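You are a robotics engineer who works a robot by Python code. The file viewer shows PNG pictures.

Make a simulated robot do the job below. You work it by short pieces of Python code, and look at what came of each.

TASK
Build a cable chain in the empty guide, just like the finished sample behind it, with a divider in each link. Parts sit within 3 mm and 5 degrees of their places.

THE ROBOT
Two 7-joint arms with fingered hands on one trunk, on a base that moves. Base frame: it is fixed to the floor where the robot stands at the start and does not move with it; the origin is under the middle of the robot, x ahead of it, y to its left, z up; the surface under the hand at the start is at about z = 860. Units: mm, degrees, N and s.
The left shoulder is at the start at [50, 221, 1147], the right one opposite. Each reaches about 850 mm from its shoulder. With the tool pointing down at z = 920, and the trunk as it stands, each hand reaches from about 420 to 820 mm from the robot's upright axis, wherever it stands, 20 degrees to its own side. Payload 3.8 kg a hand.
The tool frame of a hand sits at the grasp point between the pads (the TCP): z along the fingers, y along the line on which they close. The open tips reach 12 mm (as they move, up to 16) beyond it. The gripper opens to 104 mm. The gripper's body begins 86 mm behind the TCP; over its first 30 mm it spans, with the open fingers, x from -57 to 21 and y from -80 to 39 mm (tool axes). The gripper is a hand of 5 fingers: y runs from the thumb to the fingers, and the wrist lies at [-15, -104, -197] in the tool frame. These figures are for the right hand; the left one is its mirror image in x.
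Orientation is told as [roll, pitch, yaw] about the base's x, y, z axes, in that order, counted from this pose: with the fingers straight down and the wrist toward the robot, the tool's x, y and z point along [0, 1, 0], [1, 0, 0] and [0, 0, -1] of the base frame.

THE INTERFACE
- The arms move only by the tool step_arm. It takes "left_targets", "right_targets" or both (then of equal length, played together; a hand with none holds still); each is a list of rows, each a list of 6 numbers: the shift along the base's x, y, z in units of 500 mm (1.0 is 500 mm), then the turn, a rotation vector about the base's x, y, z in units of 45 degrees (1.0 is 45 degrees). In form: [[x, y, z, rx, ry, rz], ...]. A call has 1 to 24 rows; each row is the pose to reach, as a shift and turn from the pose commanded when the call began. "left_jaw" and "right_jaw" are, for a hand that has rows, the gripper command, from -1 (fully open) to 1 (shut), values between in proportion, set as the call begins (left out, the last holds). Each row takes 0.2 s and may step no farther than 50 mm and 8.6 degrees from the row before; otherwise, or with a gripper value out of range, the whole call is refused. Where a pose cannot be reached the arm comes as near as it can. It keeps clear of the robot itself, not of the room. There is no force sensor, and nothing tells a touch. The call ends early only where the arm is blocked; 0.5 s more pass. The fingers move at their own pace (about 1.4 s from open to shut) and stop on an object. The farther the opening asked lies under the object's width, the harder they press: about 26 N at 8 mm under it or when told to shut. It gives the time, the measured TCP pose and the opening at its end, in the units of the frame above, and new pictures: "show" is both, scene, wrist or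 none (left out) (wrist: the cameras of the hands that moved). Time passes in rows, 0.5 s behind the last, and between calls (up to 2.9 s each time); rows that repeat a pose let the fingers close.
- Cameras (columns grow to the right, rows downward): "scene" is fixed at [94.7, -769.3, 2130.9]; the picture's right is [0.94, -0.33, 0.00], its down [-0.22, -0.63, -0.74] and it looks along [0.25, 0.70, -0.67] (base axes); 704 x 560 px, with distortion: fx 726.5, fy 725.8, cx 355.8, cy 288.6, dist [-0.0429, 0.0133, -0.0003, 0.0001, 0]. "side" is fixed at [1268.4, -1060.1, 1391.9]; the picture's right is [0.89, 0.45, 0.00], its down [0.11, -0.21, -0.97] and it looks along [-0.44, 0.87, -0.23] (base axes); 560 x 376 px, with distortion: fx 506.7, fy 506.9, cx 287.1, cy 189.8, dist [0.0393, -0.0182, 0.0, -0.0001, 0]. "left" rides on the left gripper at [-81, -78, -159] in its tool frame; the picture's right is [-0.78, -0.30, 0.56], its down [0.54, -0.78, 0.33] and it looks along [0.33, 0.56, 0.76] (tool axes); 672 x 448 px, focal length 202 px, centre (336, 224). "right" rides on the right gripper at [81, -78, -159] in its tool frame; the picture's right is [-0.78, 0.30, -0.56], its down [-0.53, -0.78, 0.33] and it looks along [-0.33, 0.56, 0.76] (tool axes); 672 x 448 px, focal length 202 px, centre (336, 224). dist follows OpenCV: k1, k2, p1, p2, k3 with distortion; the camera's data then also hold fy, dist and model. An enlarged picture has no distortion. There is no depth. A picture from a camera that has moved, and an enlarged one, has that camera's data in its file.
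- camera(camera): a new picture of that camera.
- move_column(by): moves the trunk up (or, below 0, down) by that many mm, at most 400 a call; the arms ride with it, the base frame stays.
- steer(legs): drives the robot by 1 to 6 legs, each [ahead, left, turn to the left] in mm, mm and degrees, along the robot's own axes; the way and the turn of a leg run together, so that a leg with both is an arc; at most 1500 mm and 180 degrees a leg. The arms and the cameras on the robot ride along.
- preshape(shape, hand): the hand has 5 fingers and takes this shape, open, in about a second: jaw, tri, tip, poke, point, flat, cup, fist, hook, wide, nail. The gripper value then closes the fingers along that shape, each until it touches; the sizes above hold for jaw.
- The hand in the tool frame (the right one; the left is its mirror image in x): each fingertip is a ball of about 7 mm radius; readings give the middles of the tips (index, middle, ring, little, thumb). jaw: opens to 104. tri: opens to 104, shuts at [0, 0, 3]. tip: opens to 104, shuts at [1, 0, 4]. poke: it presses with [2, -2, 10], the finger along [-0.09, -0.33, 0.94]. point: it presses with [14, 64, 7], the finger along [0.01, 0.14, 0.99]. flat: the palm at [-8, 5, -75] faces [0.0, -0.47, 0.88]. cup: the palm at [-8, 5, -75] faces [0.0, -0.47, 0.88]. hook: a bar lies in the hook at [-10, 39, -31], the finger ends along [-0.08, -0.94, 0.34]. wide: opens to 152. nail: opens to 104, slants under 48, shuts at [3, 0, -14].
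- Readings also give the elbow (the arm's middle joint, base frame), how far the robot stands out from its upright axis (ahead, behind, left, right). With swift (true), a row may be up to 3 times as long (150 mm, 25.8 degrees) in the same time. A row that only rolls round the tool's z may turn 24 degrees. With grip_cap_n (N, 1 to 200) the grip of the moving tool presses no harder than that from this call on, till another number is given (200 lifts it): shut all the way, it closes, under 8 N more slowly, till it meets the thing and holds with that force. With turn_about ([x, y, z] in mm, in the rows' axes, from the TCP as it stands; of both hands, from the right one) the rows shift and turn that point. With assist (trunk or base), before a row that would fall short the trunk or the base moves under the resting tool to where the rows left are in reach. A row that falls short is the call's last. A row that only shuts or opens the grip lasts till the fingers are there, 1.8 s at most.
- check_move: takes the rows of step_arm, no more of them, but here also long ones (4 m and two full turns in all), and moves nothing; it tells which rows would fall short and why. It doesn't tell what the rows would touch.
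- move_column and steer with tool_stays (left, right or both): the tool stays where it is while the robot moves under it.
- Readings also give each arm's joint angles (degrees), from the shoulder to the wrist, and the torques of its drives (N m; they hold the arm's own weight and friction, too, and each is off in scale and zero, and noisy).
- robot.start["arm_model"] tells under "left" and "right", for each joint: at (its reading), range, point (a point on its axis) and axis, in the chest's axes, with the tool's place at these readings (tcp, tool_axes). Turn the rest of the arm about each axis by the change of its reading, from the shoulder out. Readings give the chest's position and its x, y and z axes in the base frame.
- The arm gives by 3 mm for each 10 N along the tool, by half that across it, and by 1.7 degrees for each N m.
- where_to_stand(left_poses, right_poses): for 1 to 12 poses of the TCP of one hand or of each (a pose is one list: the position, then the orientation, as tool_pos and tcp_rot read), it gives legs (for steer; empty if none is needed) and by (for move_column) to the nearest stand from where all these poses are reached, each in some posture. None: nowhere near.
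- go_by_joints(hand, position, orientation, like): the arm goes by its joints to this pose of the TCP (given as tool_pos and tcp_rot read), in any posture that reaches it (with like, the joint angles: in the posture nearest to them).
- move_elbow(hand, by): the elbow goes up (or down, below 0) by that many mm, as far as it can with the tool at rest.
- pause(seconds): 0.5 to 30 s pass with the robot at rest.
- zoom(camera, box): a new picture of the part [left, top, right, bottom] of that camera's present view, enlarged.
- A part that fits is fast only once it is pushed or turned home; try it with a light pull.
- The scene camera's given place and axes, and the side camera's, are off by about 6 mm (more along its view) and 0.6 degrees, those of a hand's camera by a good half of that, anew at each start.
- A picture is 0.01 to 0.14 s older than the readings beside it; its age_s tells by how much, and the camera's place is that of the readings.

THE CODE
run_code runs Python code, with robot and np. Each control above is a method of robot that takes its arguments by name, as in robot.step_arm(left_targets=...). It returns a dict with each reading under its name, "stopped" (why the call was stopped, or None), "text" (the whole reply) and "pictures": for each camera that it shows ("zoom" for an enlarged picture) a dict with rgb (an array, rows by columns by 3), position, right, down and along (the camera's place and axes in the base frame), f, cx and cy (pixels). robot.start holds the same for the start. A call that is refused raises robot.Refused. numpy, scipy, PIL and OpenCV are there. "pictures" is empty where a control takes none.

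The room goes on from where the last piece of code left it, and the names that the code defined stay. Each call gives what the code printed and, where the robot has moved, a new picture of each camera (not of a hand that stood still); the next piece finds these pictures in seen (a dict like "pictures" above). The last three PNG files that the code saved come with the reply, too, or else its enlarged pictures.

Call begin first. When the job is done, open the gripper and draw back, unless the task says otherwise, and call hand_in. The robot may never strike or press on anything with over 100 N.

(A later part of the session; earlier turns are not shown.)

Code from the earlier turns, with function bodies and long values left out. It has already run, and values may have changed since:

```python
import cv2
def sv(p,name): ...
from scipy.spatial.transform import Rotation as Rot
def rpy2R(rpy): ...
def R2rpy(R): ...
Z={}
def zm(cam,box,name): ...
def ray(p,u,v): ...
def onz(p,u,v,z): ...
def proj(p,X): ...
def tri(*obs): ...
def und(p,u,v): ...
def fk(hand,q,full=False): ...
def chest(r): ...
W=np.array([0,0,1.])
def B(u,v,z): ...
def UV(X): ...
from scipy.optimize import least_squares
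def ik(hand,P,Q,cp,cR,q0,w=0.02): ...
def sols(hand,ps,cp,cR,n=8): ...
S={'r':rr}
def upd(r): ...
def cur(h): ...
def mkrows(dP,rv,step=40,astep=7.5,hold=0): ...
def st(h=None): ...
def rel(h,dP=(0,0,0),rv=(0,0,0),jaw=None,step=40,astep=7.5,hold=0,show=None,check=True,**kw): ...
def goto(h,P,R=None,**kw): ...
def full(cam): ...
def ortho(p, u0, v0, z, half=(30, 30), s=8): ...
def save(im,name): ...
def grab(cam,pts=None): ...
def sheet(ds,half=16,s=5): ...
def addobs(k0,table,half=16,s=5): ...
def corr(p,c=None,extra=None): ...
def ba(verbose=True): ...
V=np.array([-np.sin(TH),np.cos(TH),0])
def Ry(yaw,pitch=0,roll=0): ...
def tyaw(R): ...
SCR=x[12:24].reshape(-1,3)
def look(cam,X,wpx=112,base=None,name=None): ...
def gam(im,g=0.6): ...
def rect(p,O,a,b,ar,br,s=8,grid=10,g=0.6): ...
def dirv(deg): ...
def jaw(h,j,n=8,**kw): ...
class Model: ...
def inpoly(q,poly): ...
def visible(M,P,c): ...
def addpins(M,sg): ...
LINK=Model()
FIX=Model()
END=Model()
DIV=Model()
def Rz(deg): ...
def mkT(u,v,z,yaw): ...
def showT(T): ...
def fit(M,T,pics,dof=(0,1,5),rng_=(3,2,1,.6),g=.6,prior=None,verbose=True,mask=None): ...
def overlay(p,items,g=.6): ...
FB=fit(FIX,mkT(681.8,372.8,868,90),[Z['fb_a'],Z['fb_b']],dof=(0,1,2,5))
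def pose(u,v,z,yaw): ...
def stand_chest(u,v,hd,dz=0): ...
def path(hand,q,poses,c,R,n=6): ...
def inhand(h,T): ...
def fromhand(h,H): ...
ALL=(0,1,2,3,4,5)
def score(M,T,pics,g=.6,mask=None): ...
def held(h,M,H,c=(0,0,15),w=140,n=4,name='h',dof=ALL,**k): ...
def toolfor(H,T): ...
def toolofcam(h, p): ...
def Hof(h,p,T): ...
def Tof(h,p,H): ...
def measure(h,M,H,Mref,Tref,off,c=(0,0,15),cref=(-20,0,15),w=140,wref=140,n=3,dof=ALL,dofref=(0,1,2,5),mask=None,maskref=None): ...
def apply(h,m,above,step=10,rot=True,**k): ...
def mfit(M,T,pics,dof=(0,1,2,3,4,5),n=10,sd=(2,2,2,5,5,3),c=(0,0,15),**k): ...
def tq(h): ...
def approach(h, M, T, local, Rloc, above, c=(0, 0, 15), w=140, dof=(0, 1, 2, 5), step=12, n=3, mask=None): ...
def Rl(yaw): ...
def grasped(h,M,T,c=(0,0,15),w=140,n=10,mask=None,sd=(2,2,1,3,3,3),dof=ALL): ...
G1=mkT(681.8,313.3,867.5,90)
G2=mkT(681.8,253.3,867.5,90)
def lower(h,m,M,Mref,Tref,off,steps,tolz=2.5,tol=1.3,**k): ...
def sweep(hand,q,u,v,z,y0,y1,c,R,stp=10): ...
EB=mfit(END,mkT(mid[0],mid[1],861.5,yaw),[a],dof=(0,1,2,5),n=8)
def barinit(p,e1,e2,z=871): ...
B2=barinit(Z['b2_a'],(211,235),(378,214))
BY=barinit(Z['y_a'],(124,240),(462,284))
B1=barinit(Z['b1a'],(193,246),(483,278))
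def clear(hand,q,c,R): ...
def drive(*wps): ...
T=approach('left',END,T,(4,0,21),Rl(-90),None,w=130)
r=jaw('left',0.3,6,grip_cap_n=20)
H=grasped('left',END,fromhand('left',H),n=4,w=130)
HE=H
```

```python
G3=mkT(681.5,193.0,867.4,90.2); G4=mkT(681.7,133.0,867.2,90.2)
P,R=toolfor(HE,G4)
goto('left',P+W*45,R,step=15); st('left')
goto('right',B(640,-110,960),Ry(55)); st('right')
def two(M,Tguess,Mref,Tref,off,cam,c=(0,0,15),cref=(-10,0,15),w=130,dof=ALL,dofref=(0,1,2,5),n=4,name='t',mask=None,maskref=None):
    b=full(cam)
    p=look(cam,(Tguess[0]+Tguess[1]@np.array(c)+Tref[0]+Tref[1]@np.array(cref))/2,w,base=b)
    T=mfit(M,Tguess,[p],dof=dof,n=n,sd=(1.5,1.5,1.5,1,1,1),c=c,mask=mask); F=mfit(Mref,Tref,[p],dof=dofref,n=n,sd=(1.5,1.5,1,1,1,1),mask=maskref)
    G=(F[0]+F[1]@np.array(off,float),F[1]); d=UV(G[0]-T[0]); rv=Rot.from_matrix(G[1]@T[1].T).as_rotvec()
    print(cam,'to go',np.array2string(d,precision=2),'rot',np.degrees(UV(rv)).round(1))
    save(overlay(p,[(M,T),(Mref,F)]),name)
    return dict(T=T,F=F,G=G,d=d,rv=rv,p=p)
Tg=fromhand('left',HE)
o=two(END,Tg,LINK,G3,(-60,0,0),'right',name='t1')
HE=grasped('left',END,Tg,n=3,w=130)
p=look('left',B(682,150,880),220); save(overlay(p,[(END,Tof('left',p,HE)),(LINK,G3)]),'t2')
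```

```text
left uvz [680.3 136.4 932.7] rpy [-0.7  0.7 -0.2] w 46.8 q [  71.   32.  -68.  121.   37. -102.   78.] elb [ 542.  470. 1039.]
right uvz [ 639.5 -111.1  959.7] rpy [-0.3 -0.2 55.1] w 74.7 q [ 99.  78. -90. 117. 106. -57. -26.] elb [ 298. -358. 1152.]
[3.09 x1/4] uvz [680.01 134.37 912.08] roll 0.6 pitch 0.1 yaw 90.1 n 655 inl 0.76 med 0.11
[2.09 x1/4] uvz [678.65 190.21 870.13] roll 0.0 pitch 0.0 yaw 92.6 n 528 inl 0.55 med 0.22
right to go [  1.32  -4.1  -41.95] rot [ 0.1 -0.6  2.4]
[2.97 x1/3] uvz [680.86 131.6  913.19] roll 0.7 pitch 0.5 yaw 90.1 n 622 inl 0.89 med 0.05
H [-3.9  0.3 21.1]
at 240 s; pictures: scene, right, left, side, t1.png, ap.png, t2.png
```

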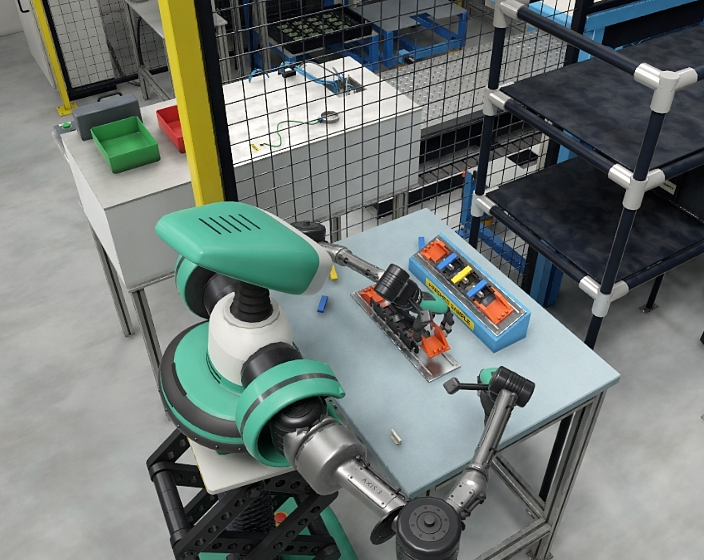

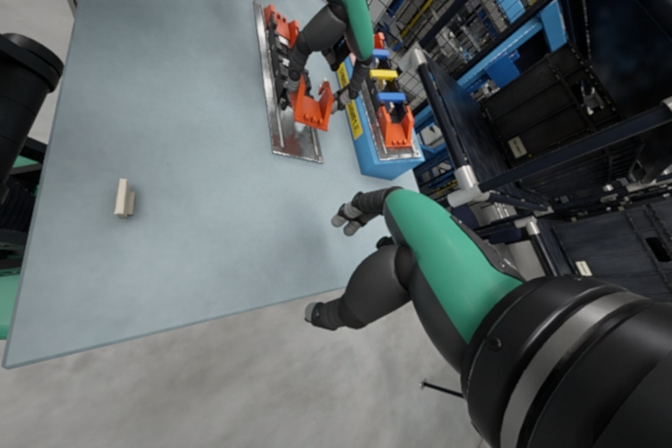

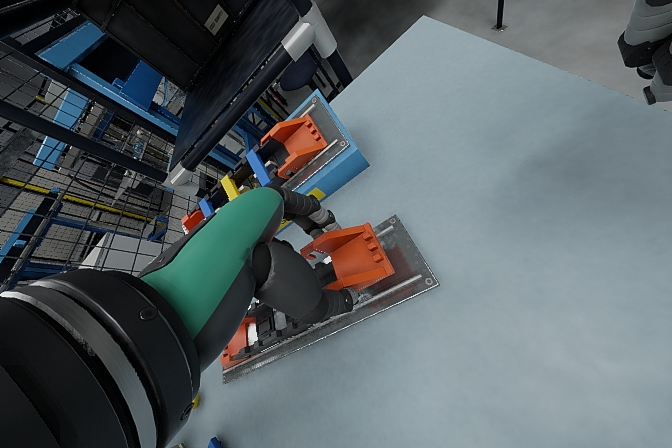

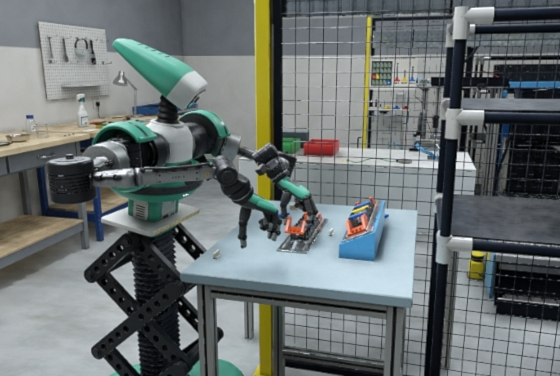

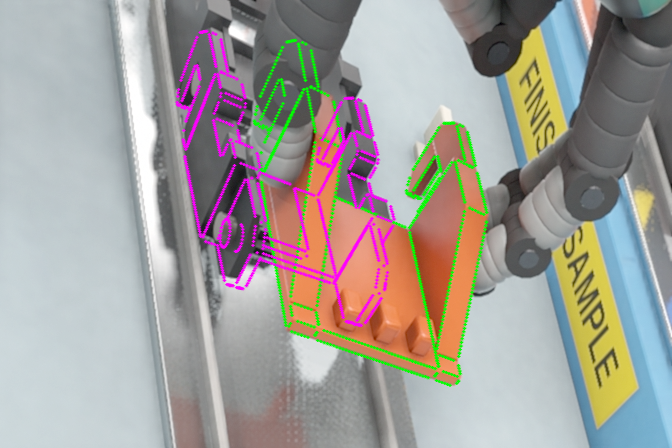

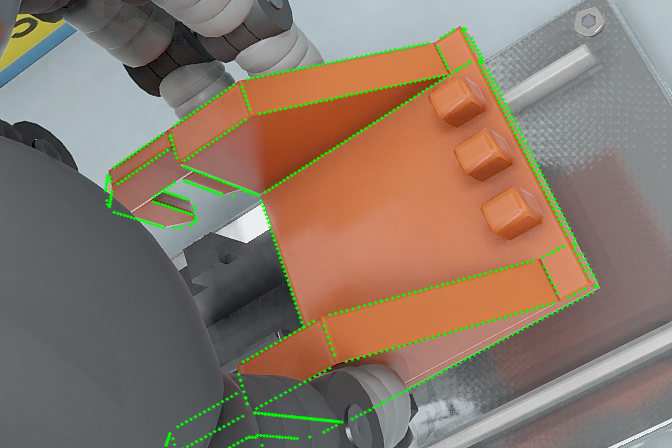

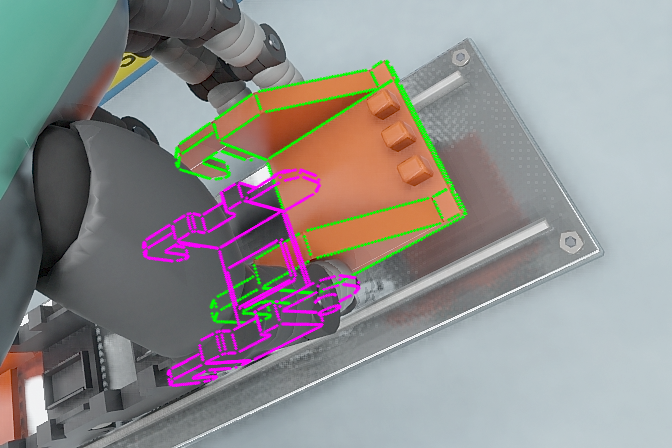

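```python
def screwfix(cam,idx=(0,2,3),base=None,sheetname='sc'):
    base=base or full(cam); out=[]; ims=[]
    for i in idx:
        p=look(cam,B(*SCR[i]),112,base=base)
        if p is None: continue
        im=ortho(p,*SCR[i],(8,8),10).astype(float); g=im.mean(2)
        yy,xx=np.mgrid[-45:46,-45:46]/10; rr=np.hypot(xx,yy)
        ker=np.where(rr<1.45,-1.,0)/(rr<1.45).sum()+np.where((rr>1.9)&(rr<3.1),1.,0)/((rr>1.9)&(rr<3.1)).sum()
        f=im[...,0]-0.6*im[...,2]
        resp=cv2.filter2D(f,-1,ker); resp[:30]=resp[-30:]=-99; resp[:,:30]=resp[:,-30:]=-99
        y,x_=np.unravel_index(resp.argmax(),resp.shape)
        du=8-(y+.5)/10; dv=8-(x_+.5)/10; out.append((i,du,dv,p))
        im=im.astype(np.uint8).copy(); cv2.drawMarker(im,(int(x_),int(y)),(255,0,0),cv2.MARKER_CROSS,14,1); ims.append(cv2.resize(im,None,fx=1.5,fy=1.5))
    def res(x):
        o=[]
        for i,du,dv,p in out:
            X=SCR[i]-np.array([681.5,130,868]); a=np.radians(x[3]); Y=np.array([X[0]*np.cos(a)-X[1]*np.sin(a),X[0]*np.sin(a)+X[1]*np.cos(a),X[2]])+np.array([681.5,130,868])+x[:3]
            o_,d=ray(p,*proj(p,B(SCR[i][0]+du,SCR[i][1]+dv,SCR[i][2]))[0]); o+=list(np.cross(d,B(*Y)-o_)/(0.1 if i>1 else .4))
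        return np.r_[o,x[2]/1.0]
    s=least_squares(res,np.zeros(4)); print('screws',[(i,round(a,1),round(b,1)) for i,a,b,_ in out],'shift',s.x.round(2),'cost %.1f'%s.cost)
    save(np.hstack(ims),sheetname); return s.x,out[-1][3]
def measG(h,M,H,goal,w=130,n=4,c=(0,0,15)):
    b=full(h); T0=Tof(h,corr(b),H); p=look(h,T0[0]+T0[1]@np.array(c),w,base=b)
    T=mfit(M,Tof(h,p,H),[p],n=n,sd=(.7,.7,.7,1,1,1),c=c); H2=Hof(h,p,T)
    x,p2=screwfix(h,base=b); T=Tof(h,p2,H2)
    G=mkT(goal[0]+x[0],goal[1]+x[1],goal[2]+x[2],goal[3]+x[3])
    d=UV(G[0]-T[0]); rv=Rot.from_matrix(G[1]@T[1].T).as_rotvec()
    print('H',H2[0].round(2),'slip',(H2[0]-H[0]).round(2),'| to go uvz',np.array2string(d,precision=2),'rot',np.degrees(UV(rv)).round(1))
    save(overlay(p,[(M,Tof(h,p,H2))]),'m')
    return dict(T=T,H=H2,G=G,d=d,rv=rv,p=p,tool=toolofcam(h,p2))
GE=(681.7,133.3,867.0,90.1)
m=measG('left',END,HE,GE)
apply('left',m,34)
m=measG('left',END,m['H'],GE)
```

```text
[2.95 x4/4] uvz [680.86 131.63 913.2 ] roll 0.7 pitch 0.4 yaw 90.2 n 624 inl 0.91 med 0.05
screws [(0, np.float64(0.2), np.float64(-2.6)), (2, np.float64(-0.2), np.float64(-1.2)), (3, np.float64(0.2), np.float64(-1.6))] shift [ 0.  -1.4  0.2 -0.1] cost 4.2
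H [-3.9  0.2 21.1] slip [ 0. -0. -0.] | to go uvz [  0.85   0.25 -46.01] rot [ 0.4 -0.7 -0.2]
[2.96 x4/4] uvz [682.06 133.06 902.26] roll 0.0 pitch 0.2 yaw 89.8 n 620 inl 0.91 med 0.05
screws [(0, np.float64(0.0), np.float64(1.2)), (2, np.float64(-0.1), np.float64(0.2)), (3, np.float64(0.3), np.float64(0.2))] shift [-0.1  0.1  0.8 -0. ] cost 0.8
H [-3.9  0.2 21.1] slip [-0. -0.  0.] | to go uvz [ -0.49   0.36 -34.42] rot [ 0.2 -0.   0.3]
at 241 s; pictures: scene, left, side, sc.png, m.png
```

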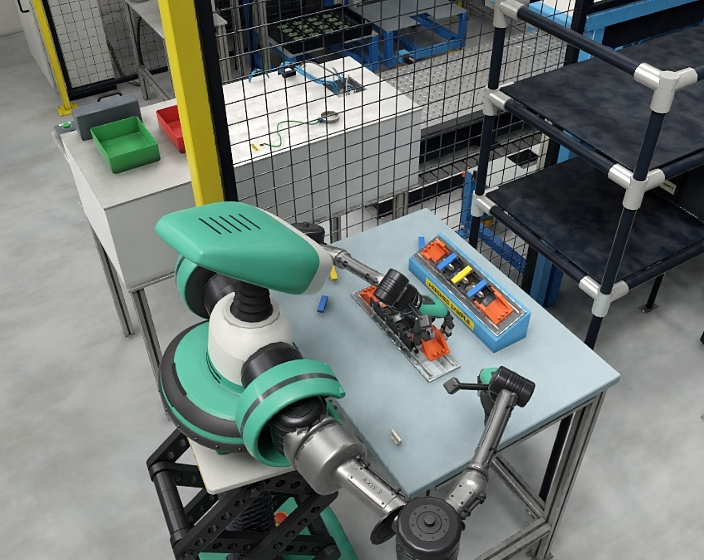

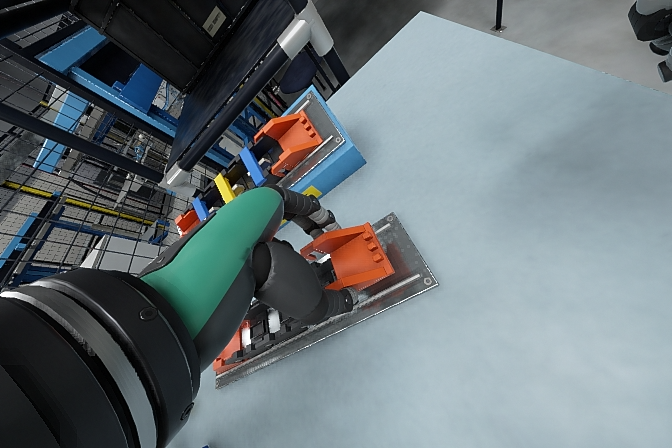

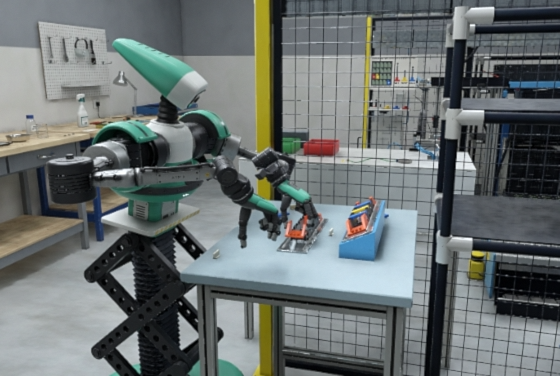

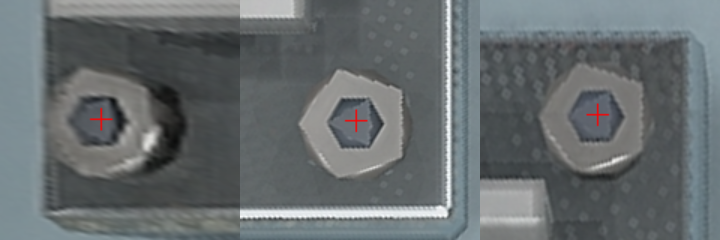

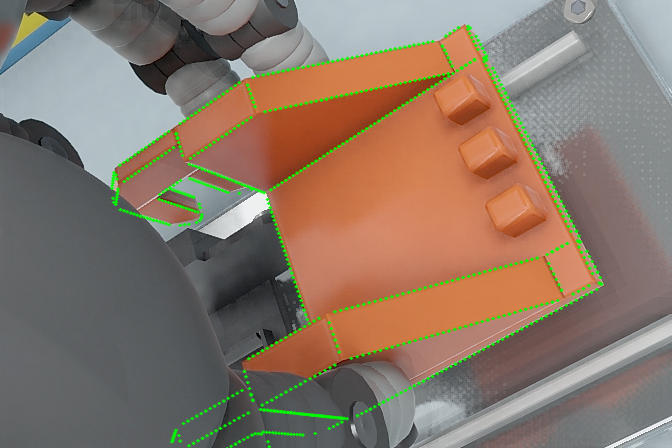

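```python
for ab in (27,19,8):
    apply('left',m,ab,step=4,rot=ab>10)
    m=measG('left',END,m['H'],GE)
    if abs(-m['d'][2]-ab)>2.5 or np.abs(m['d'][:2]).max()>1.3: print('HALT'); break
look('right',B(670,160,885),112,name='t1')
```

```text
[2.96 x4/4] uvz [680.85 132.92 892.63] roll 0.3 pitch -0.1 yaw 90.3 n 622 inl 0.91 med 0.05
screws [(0, np.float64(0.2), np.float64(-2.4)), (2, np.float64(-0.2), np.float64(-0.8)), (3, np.float64(-0.6), np.float64(-0.9))] shift [-0.  -0.8 -0.8 -0.1] cost 0.5
H [-3.8  0.4 21.3] slip [0.1 0.1 0.2] | to go uvz [  0.82  -0.41 -26.4 ] rot [-0.  -0.3 -0.3]
[2.95 x4/4] uvz [683.21 133.07 886.15] roll -0.1 pitch -0.5 yaw 89.9 n 621 inl 0.90 med 0.06
screws [(0, np.float64(0.8), np.float64(-0.4)), (2, np.float64(0.7), np.float64(-0.2)), (3, np.float64(1.3), np.float64(-0.2))] shift [ 0.6 -0.3  0.9 -0. ] cost 5.3
H [-3.8  0.4 21.3] slip [-0. -0. -0.] | to go uvz [ -0.88  -0.05 -18.24] rot [-0.5  0.1  0.2]
[2.82 x4/4] uvz [681.02 134.55 874.69] roll -0.2 pitch 0.3 yaw 89.3 n 613 inl 0.87 med 0.09
screws [(0, np.float64(-2.2), np.float64(-1.2)), (2, np.float64(-1.8), np.float64(0.5)), (3, np.float64(-1.7), np.float64(0.5))] shift [-1.8  0.5 -0.1  0.1] cost 2.7
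H [-3.5  0.8 21.9] slip [0.2 0.4 0.7] | to go uvz [-1.12 -0.77 -7.74] rot [0.3 0.2 0.9]
at 243 s; pictures: scene, left, side, sc.png, m.png, t1.png
```

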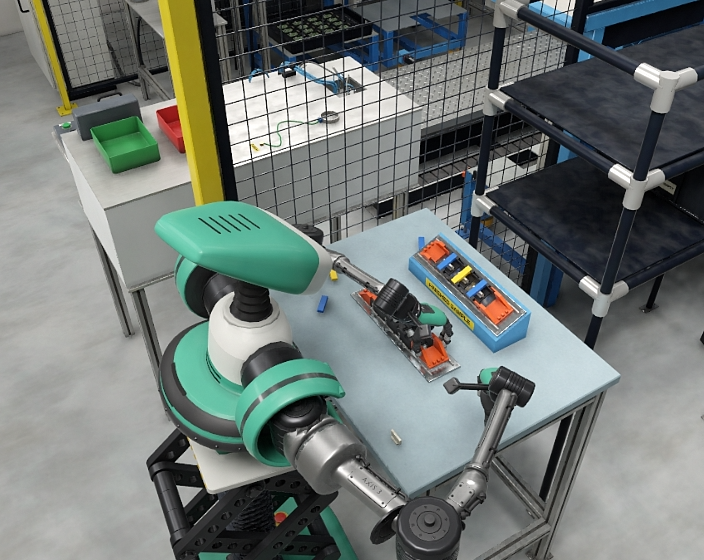

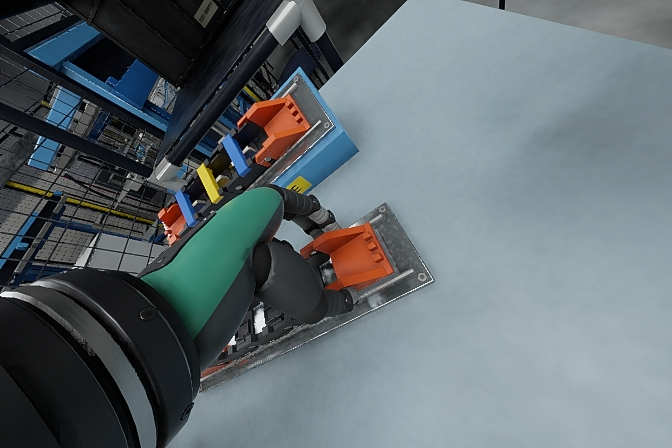

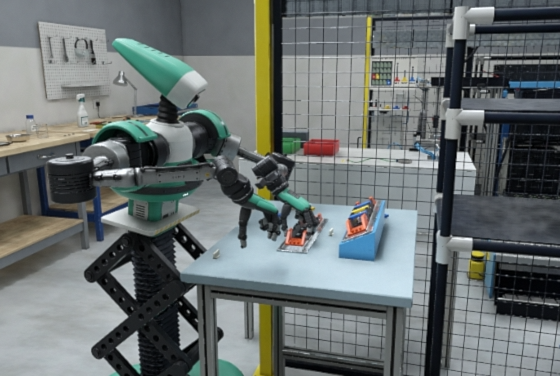

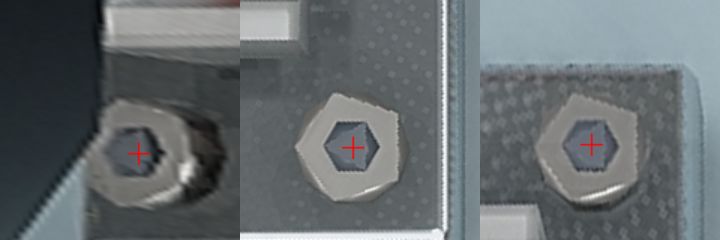

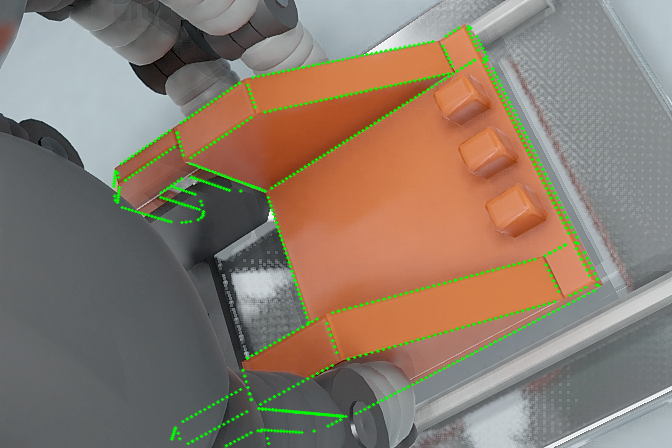

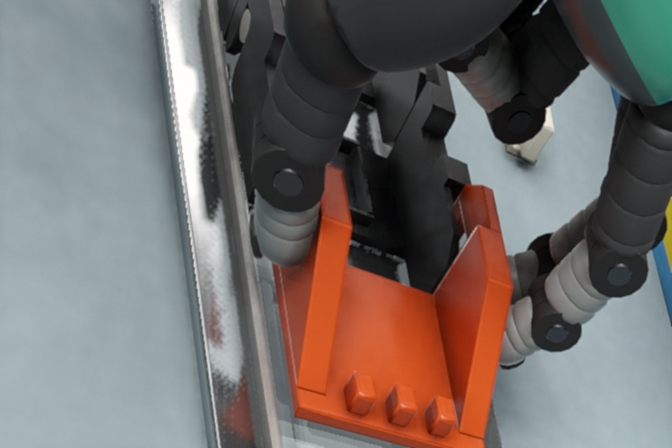

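```python
m['rv']=m['rv']*0.5; apply('left',m,6.5,step=3)
m=measG('left',END,m['H'],GE)
for ab in (2.5,-1.5):
    apply('left',m,ab,step=3,rot=False)
    m=measG('left',END,m['H'],GE); print(tq('left'))
    if abs(-m['d'][2]-ab)>2.5 or np.abs(m['d'][:2]).max()>1.3: print('HALT'); break
```

```text
[2.77 x4/4] uvz [680.56 133.14 874.69] roll -0.2 pitch -0.1 yaw 89.6 n 598 inl 0.87 med 0.09
screws [(0, np.float64(-0.8), np.float64(0.0)), (2, np.float64(-0.7), np.float64(0.0)), (3, np.float64(-0.2), np.float64(0.2))] shift [-0.7  0.   0.7  0. ] cost 2.4
H [-3.4  0.8 21.9] slip [0.2 0.  0. ] | to go uvz [ 0.42  0.18 -7.04] rot [-0.1  0.2  0.6]
[2.69 x3/4] uvz [680.96 133.12 869.88] roll -0.0 pitch -0.0 yaw 90.0 n 585 inl 0.90 med 0.06
screws [(0, np.float64(-4.4), np.float64(4.8)), (2, np.float64(0.3), np.float64(0.2)), (3, np.float64(0.5), np.float64(0.0))] shift [-0.7 -0.1  1.5  0.5] cost 31.0
H [-3.7  0.5 21.3] slip [-0.3 -0.4 -0.6] | to go uvz [ 0.07  0.1  -1.41] rot [-0.   0.   0.6]
[13.2 -0.2  6.2  1.9 -0.7  0.2 -0.1]
[2.65 x1/4] uvz [681.68 133.21 866.99] roll 0.0 pitch 0.8 yaw 89.8 n 572 inl 0.90 med 0.13
screws [(0, np.float64(5.0), np.float64(3.8)), (2, np.float64(0.0), np.float64(-0.6)), (3, np.float64(0.0), np.float64(-0.7))] shift [ 0.4 -0.6  0.4 -0.6] cost 23.8
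H [-3.4  0.8 21.8] slip [0.3 0.3 0.5] | to go uvz [ 0.45 -0.55  0.43] rot [ 0.8 -0.  -0.3]
[12.  -0.1  5.7  1.1 -0.7  0.1 -0.2]
at 245 s; pictures: scene, left, side, sc.png, m.png
```

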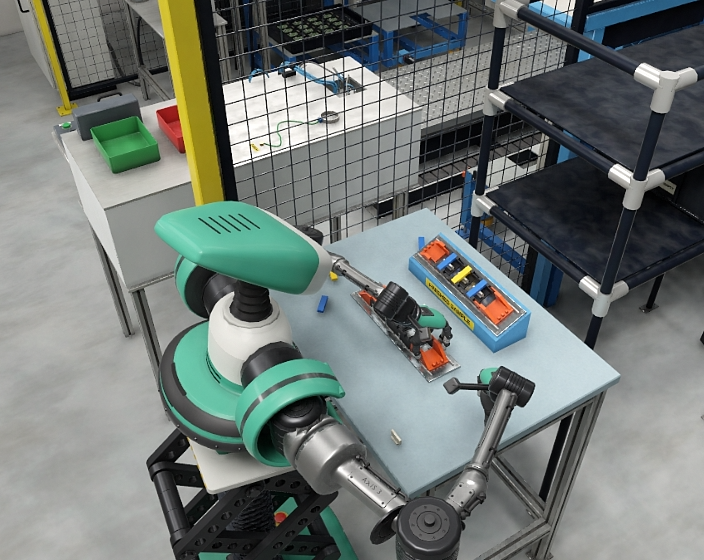

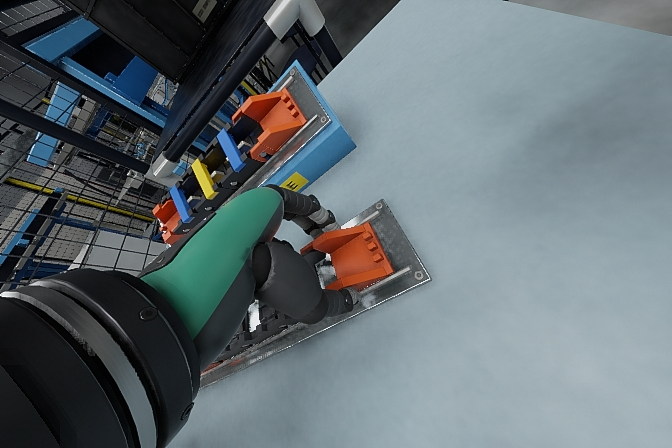

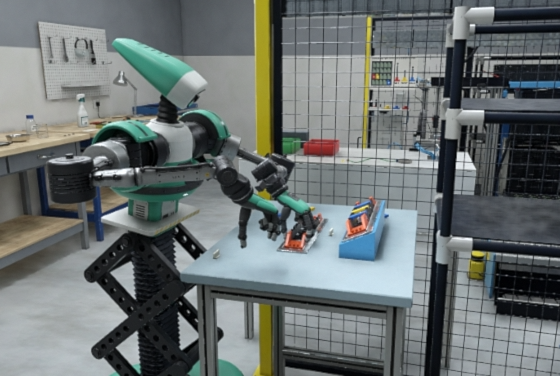

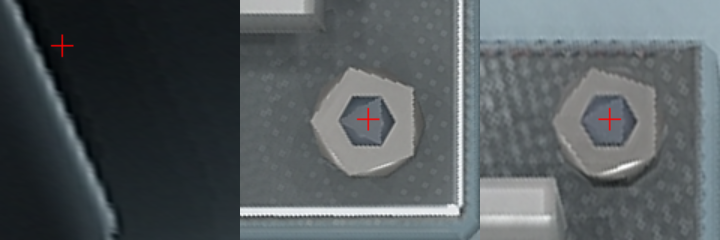

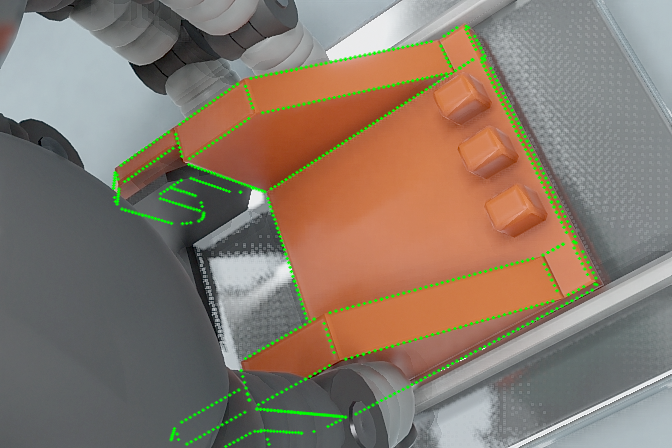

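```python
rel('left',[0,0,-1],hold=1)
jaw('left',-0.45,5)
rel('left',[0,0,60],step=15)
goto('left',B(690,240,980),Ry(-10),step=25); st('left')
p=look('left',B(682,165,880),200)
K4=mfit(END,G4,[p],n=4,sd=(1,1,1,1,1,1)); K3=mfit(LINK,G3,[p],n=4,sd=(1,1,1,1,1,1))
save(np.hstack([overlay(p,[(END,K4),(LINK,K3)]),gam(p['rgb'])]),'a')
```

```text
left uvz [689.2 240.9 980.3] rpy [ -0.   -0.1 -10.2] w 77.5 q [ 70.  54. -55. 130.  51. -91.  60.] elb [ 484.  570. 1074.]
[3.40 x3/4] uvz [679.44 133.15 868.27] roll 0.2 pitch -0.4 yaw 90.3 n 675 inl 0.83 med 0.09
[2.88 x2/4] uvz [679.88 192.69 867.39] roll 0.1 pitch 0.2 yaw 90.2 n 817 inl 0.87 med 0.07
at 250 s; pictures: scene, left, side, a.png
```

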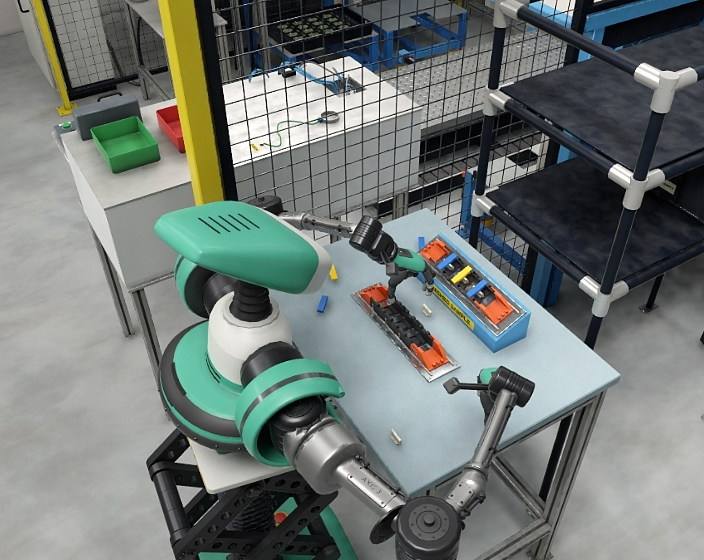

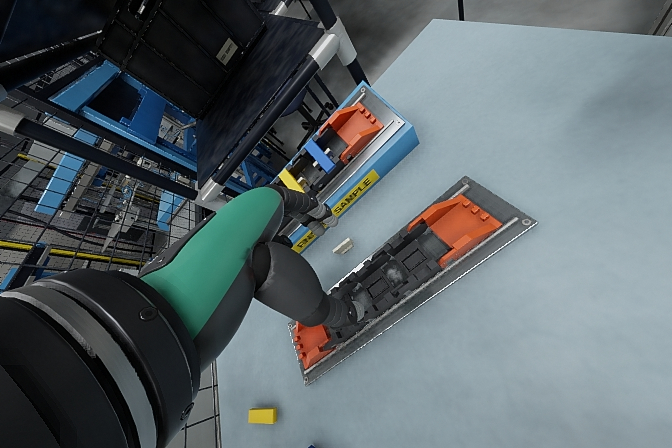

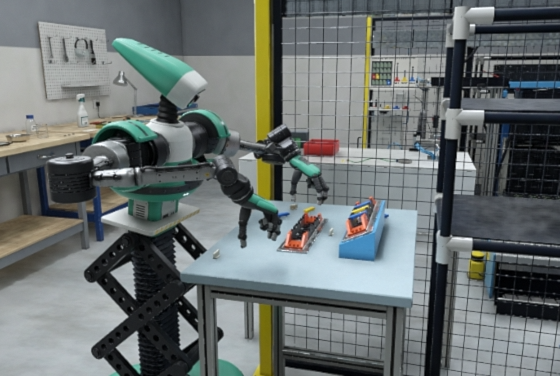

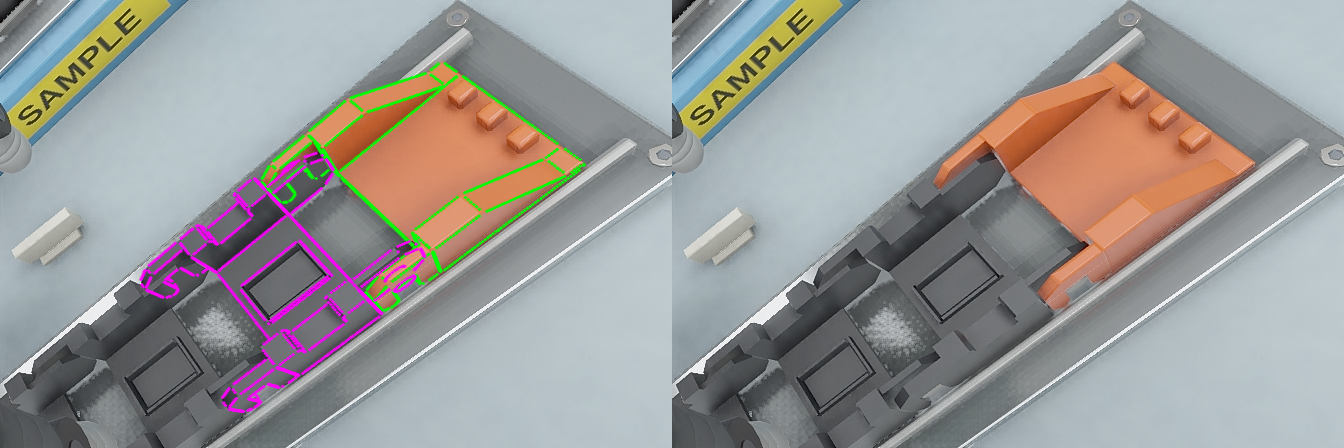

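```python
upd(robot.preshape(shape='tip',hand='left'))
goto('left',B(690,150,1000),Ry(-30),jaw=0.9,hold=6); st('left')
ims=[]
for j in (0.9,0.7,0.35):
    r=jaw('left',j,5); P,R=cur('left'); print(r['left_gripper_width'],r['left_fingertips'])
    p=look('right',P+W*25,150)
    ims.append(rect(p,P,R[:,1],-R[:,2],(-50,50),(-20,70),5,10,.7))
save(np.hstack(ims),'a')
```

```text
left uvz [689.3 150.4 997.5] rpy [  0.   -0.1 -29.9] w 4.1 q [ 76.  40. -58. 122.  56. -88.  46.] elb [ 532.  512. 1074.]
4.1 [[-0.6, 10.0, 3.2], [9.4, -4.4, -47.2], [25.2, -6.3, -54.6], [35.2, -7.8, -62.2], [-0.1, -10.6, 3.0]]
12.8 [[-0.5, 14.1, 3.8], [9.4, -4.4, -47.2], [25.2, -6.3, -54.6], [35.2, -7.8, -62.2], [0.3, -15.2, 3.0]]
31.4 [[-0.2, 23.9, 3.7], [9.4, -4.4, -47.2], [25.2, -6.3, -54.6], [35.2, -7.8, -62.2], [0.1, -25.3, 2.4]]
at 258 s; pictures: scene, left, side, a.png
```

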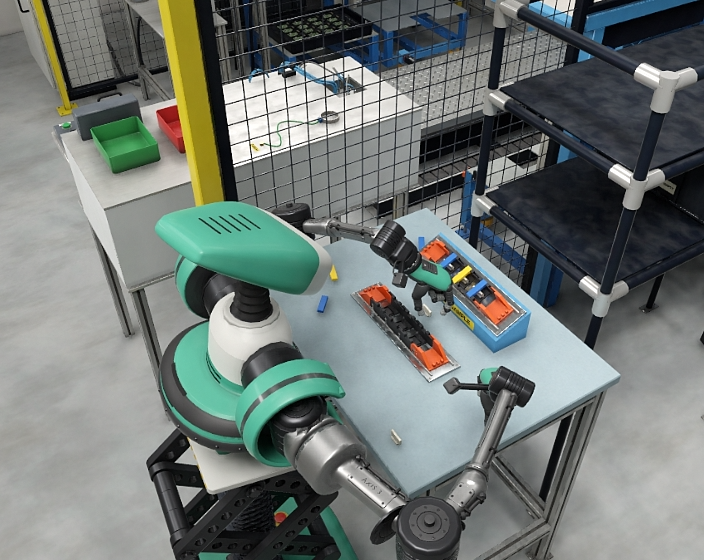

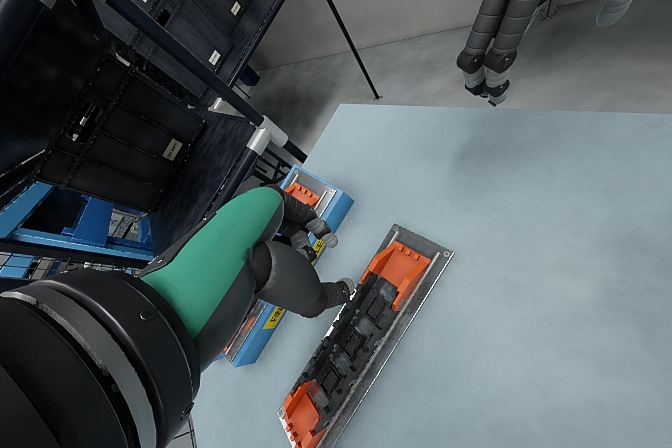

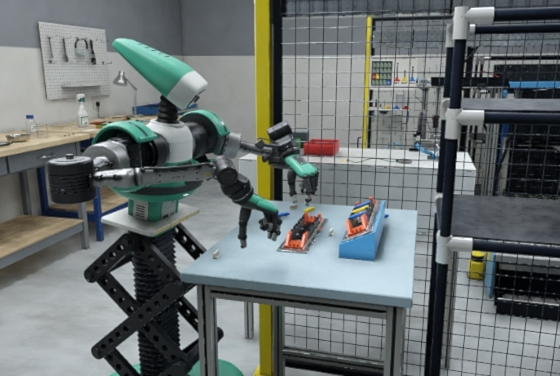

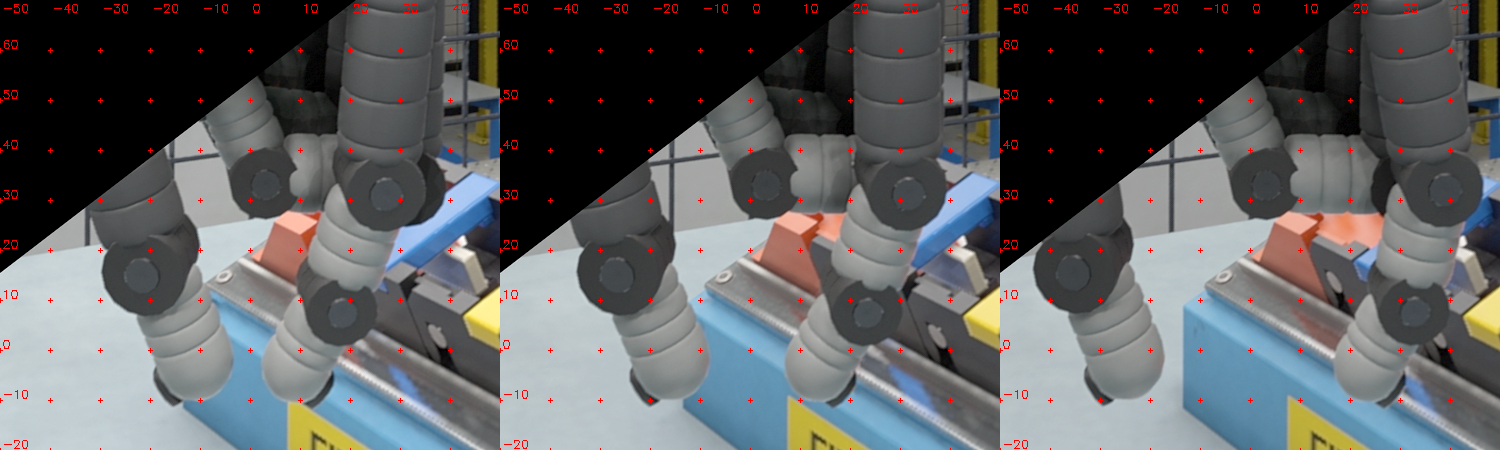

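```python
for k in ('ls1','ls2','ls3'):
    if 'cam' not in Z[k]: Z[k]['cam']='left'; Z[k]=corr(Z[k])
s1,s2,l3=Z['smp1'],Z['smp2'],Z['ls3']
c={}
for k,obs in dict(a=[(s1,388,188),(s2,373,47),(l3,406,342)],b=[(s1,224,173),(s2,208,77),(l3,243,88)],c=[(s1,386,213),(s2,375,64),(l3,330,398)]).items():
    X,e=tri(*obs); c[k]=X; print(k,UV(X),e)
d=UV(c['b']-c['a']); tilt=np.degrees(np.arctan2(d[2],d[0])); print(tilt,np.linalg.norm(d))
Rs=Rot.from_rotvec(-V*np.radians(tilt)).as_matrix()@Rz(90)
t0=(c['a']+c['b'])/2+V*8-Rs@np.array([0,0,30])
SL=mfit(LINK,(t0,Rs),[s1,s2,l3],n=8,sd=(1.5,1.5,1.5,2,2,1))
save(np.hstack([overlay(p,[(LINK,SL)]) for p in (s2,l3)]),'a')
i1=rect(l3,SL[0]+SL[1]@np.array([0,28,0]),-SL[1][:,0],SL[1][:,2],(-30,30),(10,40),12,5)
i2=rect(s2,SL[0]+SL[1]@np.array([8,0,0]),-SL[1][:,1],SL[1][:,2],(-30,30),(10,40),12,5)
save(np.vstack([i1,i2]),'b')
```

```text
a [829.6 245.7 947.9] [1.82, 0.47, 1.56]
b [879.4 245.7 971. ] [1.34, 0.61, 1.09]
c [825.6 258.8 953.8] [3.39, 0.59, 3.27]
24.848437963886287 54.91568355416664
[2.29 x2/8] uvz [866.64 253.95 933.21] roll -24.7 pitch 0.6 yaw 90.1 n 1968 inl 0.58 med 0.20
at 258 s; pictures: a.png, b.png
```

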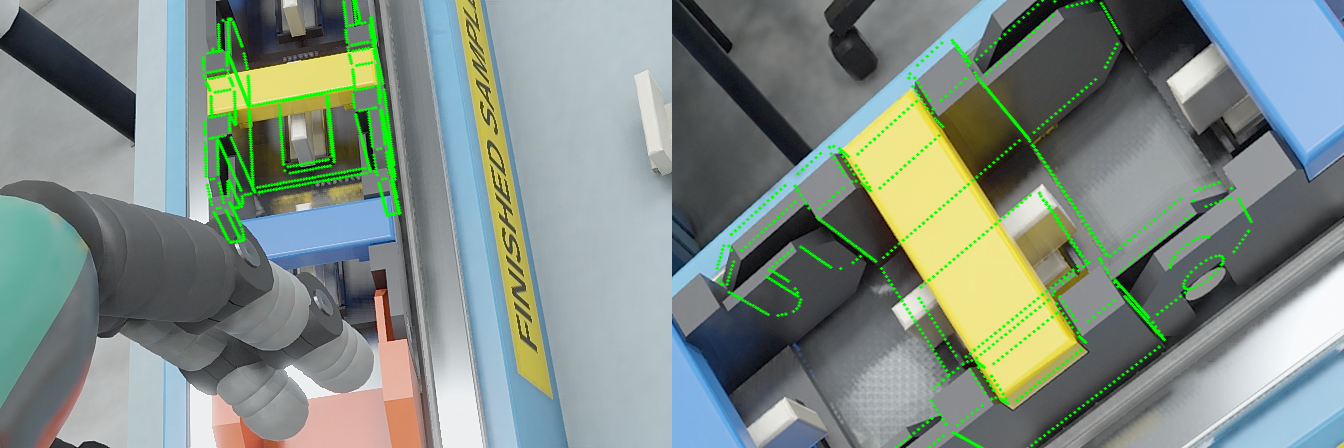

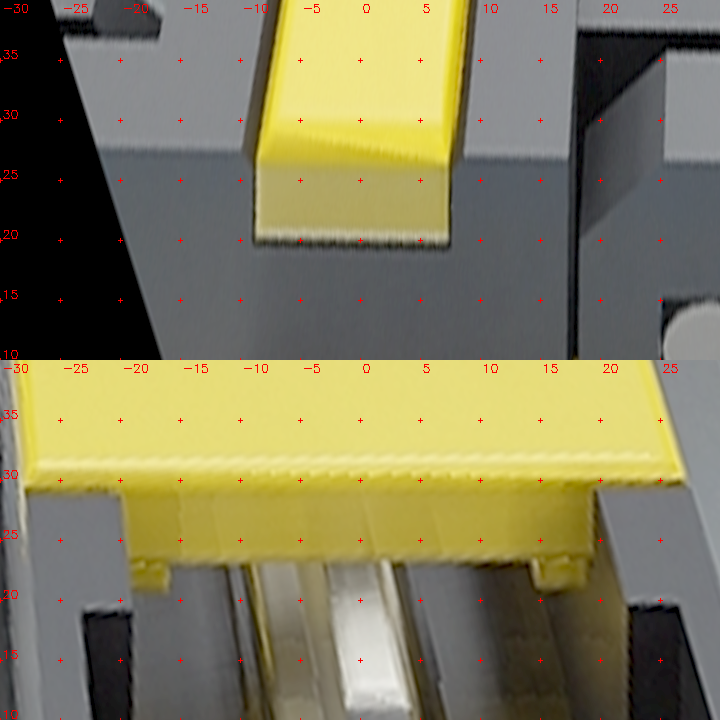

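```python
BAR=Model(); BAR.box(-8,8,-28,28,0,7)
for sg in (1,-1): BAR.box(-6,6,sg*16,sg*19.6,-3,0,edges=False)
BAR.done(.8)
def barT(T): 
    x=UV(T[0]); return (B(x[0],x[1],864.8),T[1])
B1=mfit(BAR,barT(B1),[Z['b1a']],dof=(0,1,2,5),n=4,c=(0,0,3)); BY=mfit(BAR,barT(BY),[Z['y_a']],dof=(0,1,2,5),n=4,c=(0,0,3)); B2=mfit(BAR,barT(B2),[Z['b2_a']],dof=(0,1,2,5),n=4,c=(0,0,3))
DB=mfit(DIV,mkT(765.5,263,862,86),[Z['dB_a'],Z['dB_b']],dof=(0,1,2,5),n=4,sd=(.5,.5,.5,1,1,1),c=(0,0,8),g=1.5)
def up(im,cx,cy,w=336,h=224): return cv2.resize(im[max(0,cy-h//2):cy+h//2,max(0,cx-w//2):cx+w//2],(672,448))
save(np.vstack([np.hstack([overlay(Z['b1a'],[(BAR,B1)]),overlay(Z['y_a'],[(BAR,BY)])]),np.hstack([up(overlay(Z['dB_a'],[(DIV,DB)],1.5),290,235),up(overlay(Z['dB_b'],[(DIV,DB)],1.5),260,230)])]),'a')
goto('left',B(755,330,1000),Ry(-10),jaw=0.1); st('left')
p=look('left',B(682,250,880),300,name='top1')
CH={}
for nm,M,T in [('l1',LINK,G1),('l2',LINK,G2),('l3',LINK,G3),('end',END,G4),('fix',FIX,FB)]:
    p=look('left',T[0]+W*15,170)
    if p is not None: print(nm,end=' '); CH[nm]=mfit(M,T,[p],n=4,dof=(0,1,2,5),sd=(1,1,1,1,1,1))
```

```text
[3.92 x2/4] uvz [555.77 424.09 863.52] roll 0.0 pitch 0.0 yaw -42.0 n 265 inl 0.97 med 0.05
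[4.00 x2/4] uvz [638.04 515.46 865.52] roll 0.0 pitch 0.0 yaw -19.7 n 272 inl 0.99 med 0.04
[3.96 x4/4] uvz [912.87 492.18 862.74] roll 0.0 pitch 0.0 yaw -33.5 n 279 inl 0.88 med 0.14
[3.80 x4/4] uvz [765.46 263.12 862.74] roll 0.0 pitch 0.0 yaw 86.8 n 700 inl 0.77 med 0.10
left uvz [ 757.5  332.  1001.5] rpy [-0.2  0.2 -9.9] w 44.9 q [ 70.  64. -50. 118.  61. -82.  43.] elb [ 454.  601. 1095.]
l1 [3.25 x3/4] uvz [682.21 311.62 867.31] roll 0.0 pitch 0.0 yaw 90.3 n 770 inl 0.83 med 0.10
l2 [2.92 x2/4] uvz [681.96 251.12 867.49] roll 0.0 pitch 0.0 yaw 90.2 n 660 inl 0.87 med 0.07
l3 [2.82 x4/4] uvz [681.62 191.08 867.79] roll 0.0 pitch 0.0 yaw 90.2 n 854 inl 0.87 med 0.06
end [3.19 x1/4] uvz [681.75 131.4  867.73] roll 0.0 pitch 0.0 yaw 90.3 n 750 inl 0.83 med 0.09
fix [3.40 x3/4] uvz [682.26 371.45 867.73] roll 0.0 pitch 0.0 yaw 90.0 n 651 inl 0.83 med 0.06
at 259 s; pictures: scene, left, side, a.png, top1.png
```

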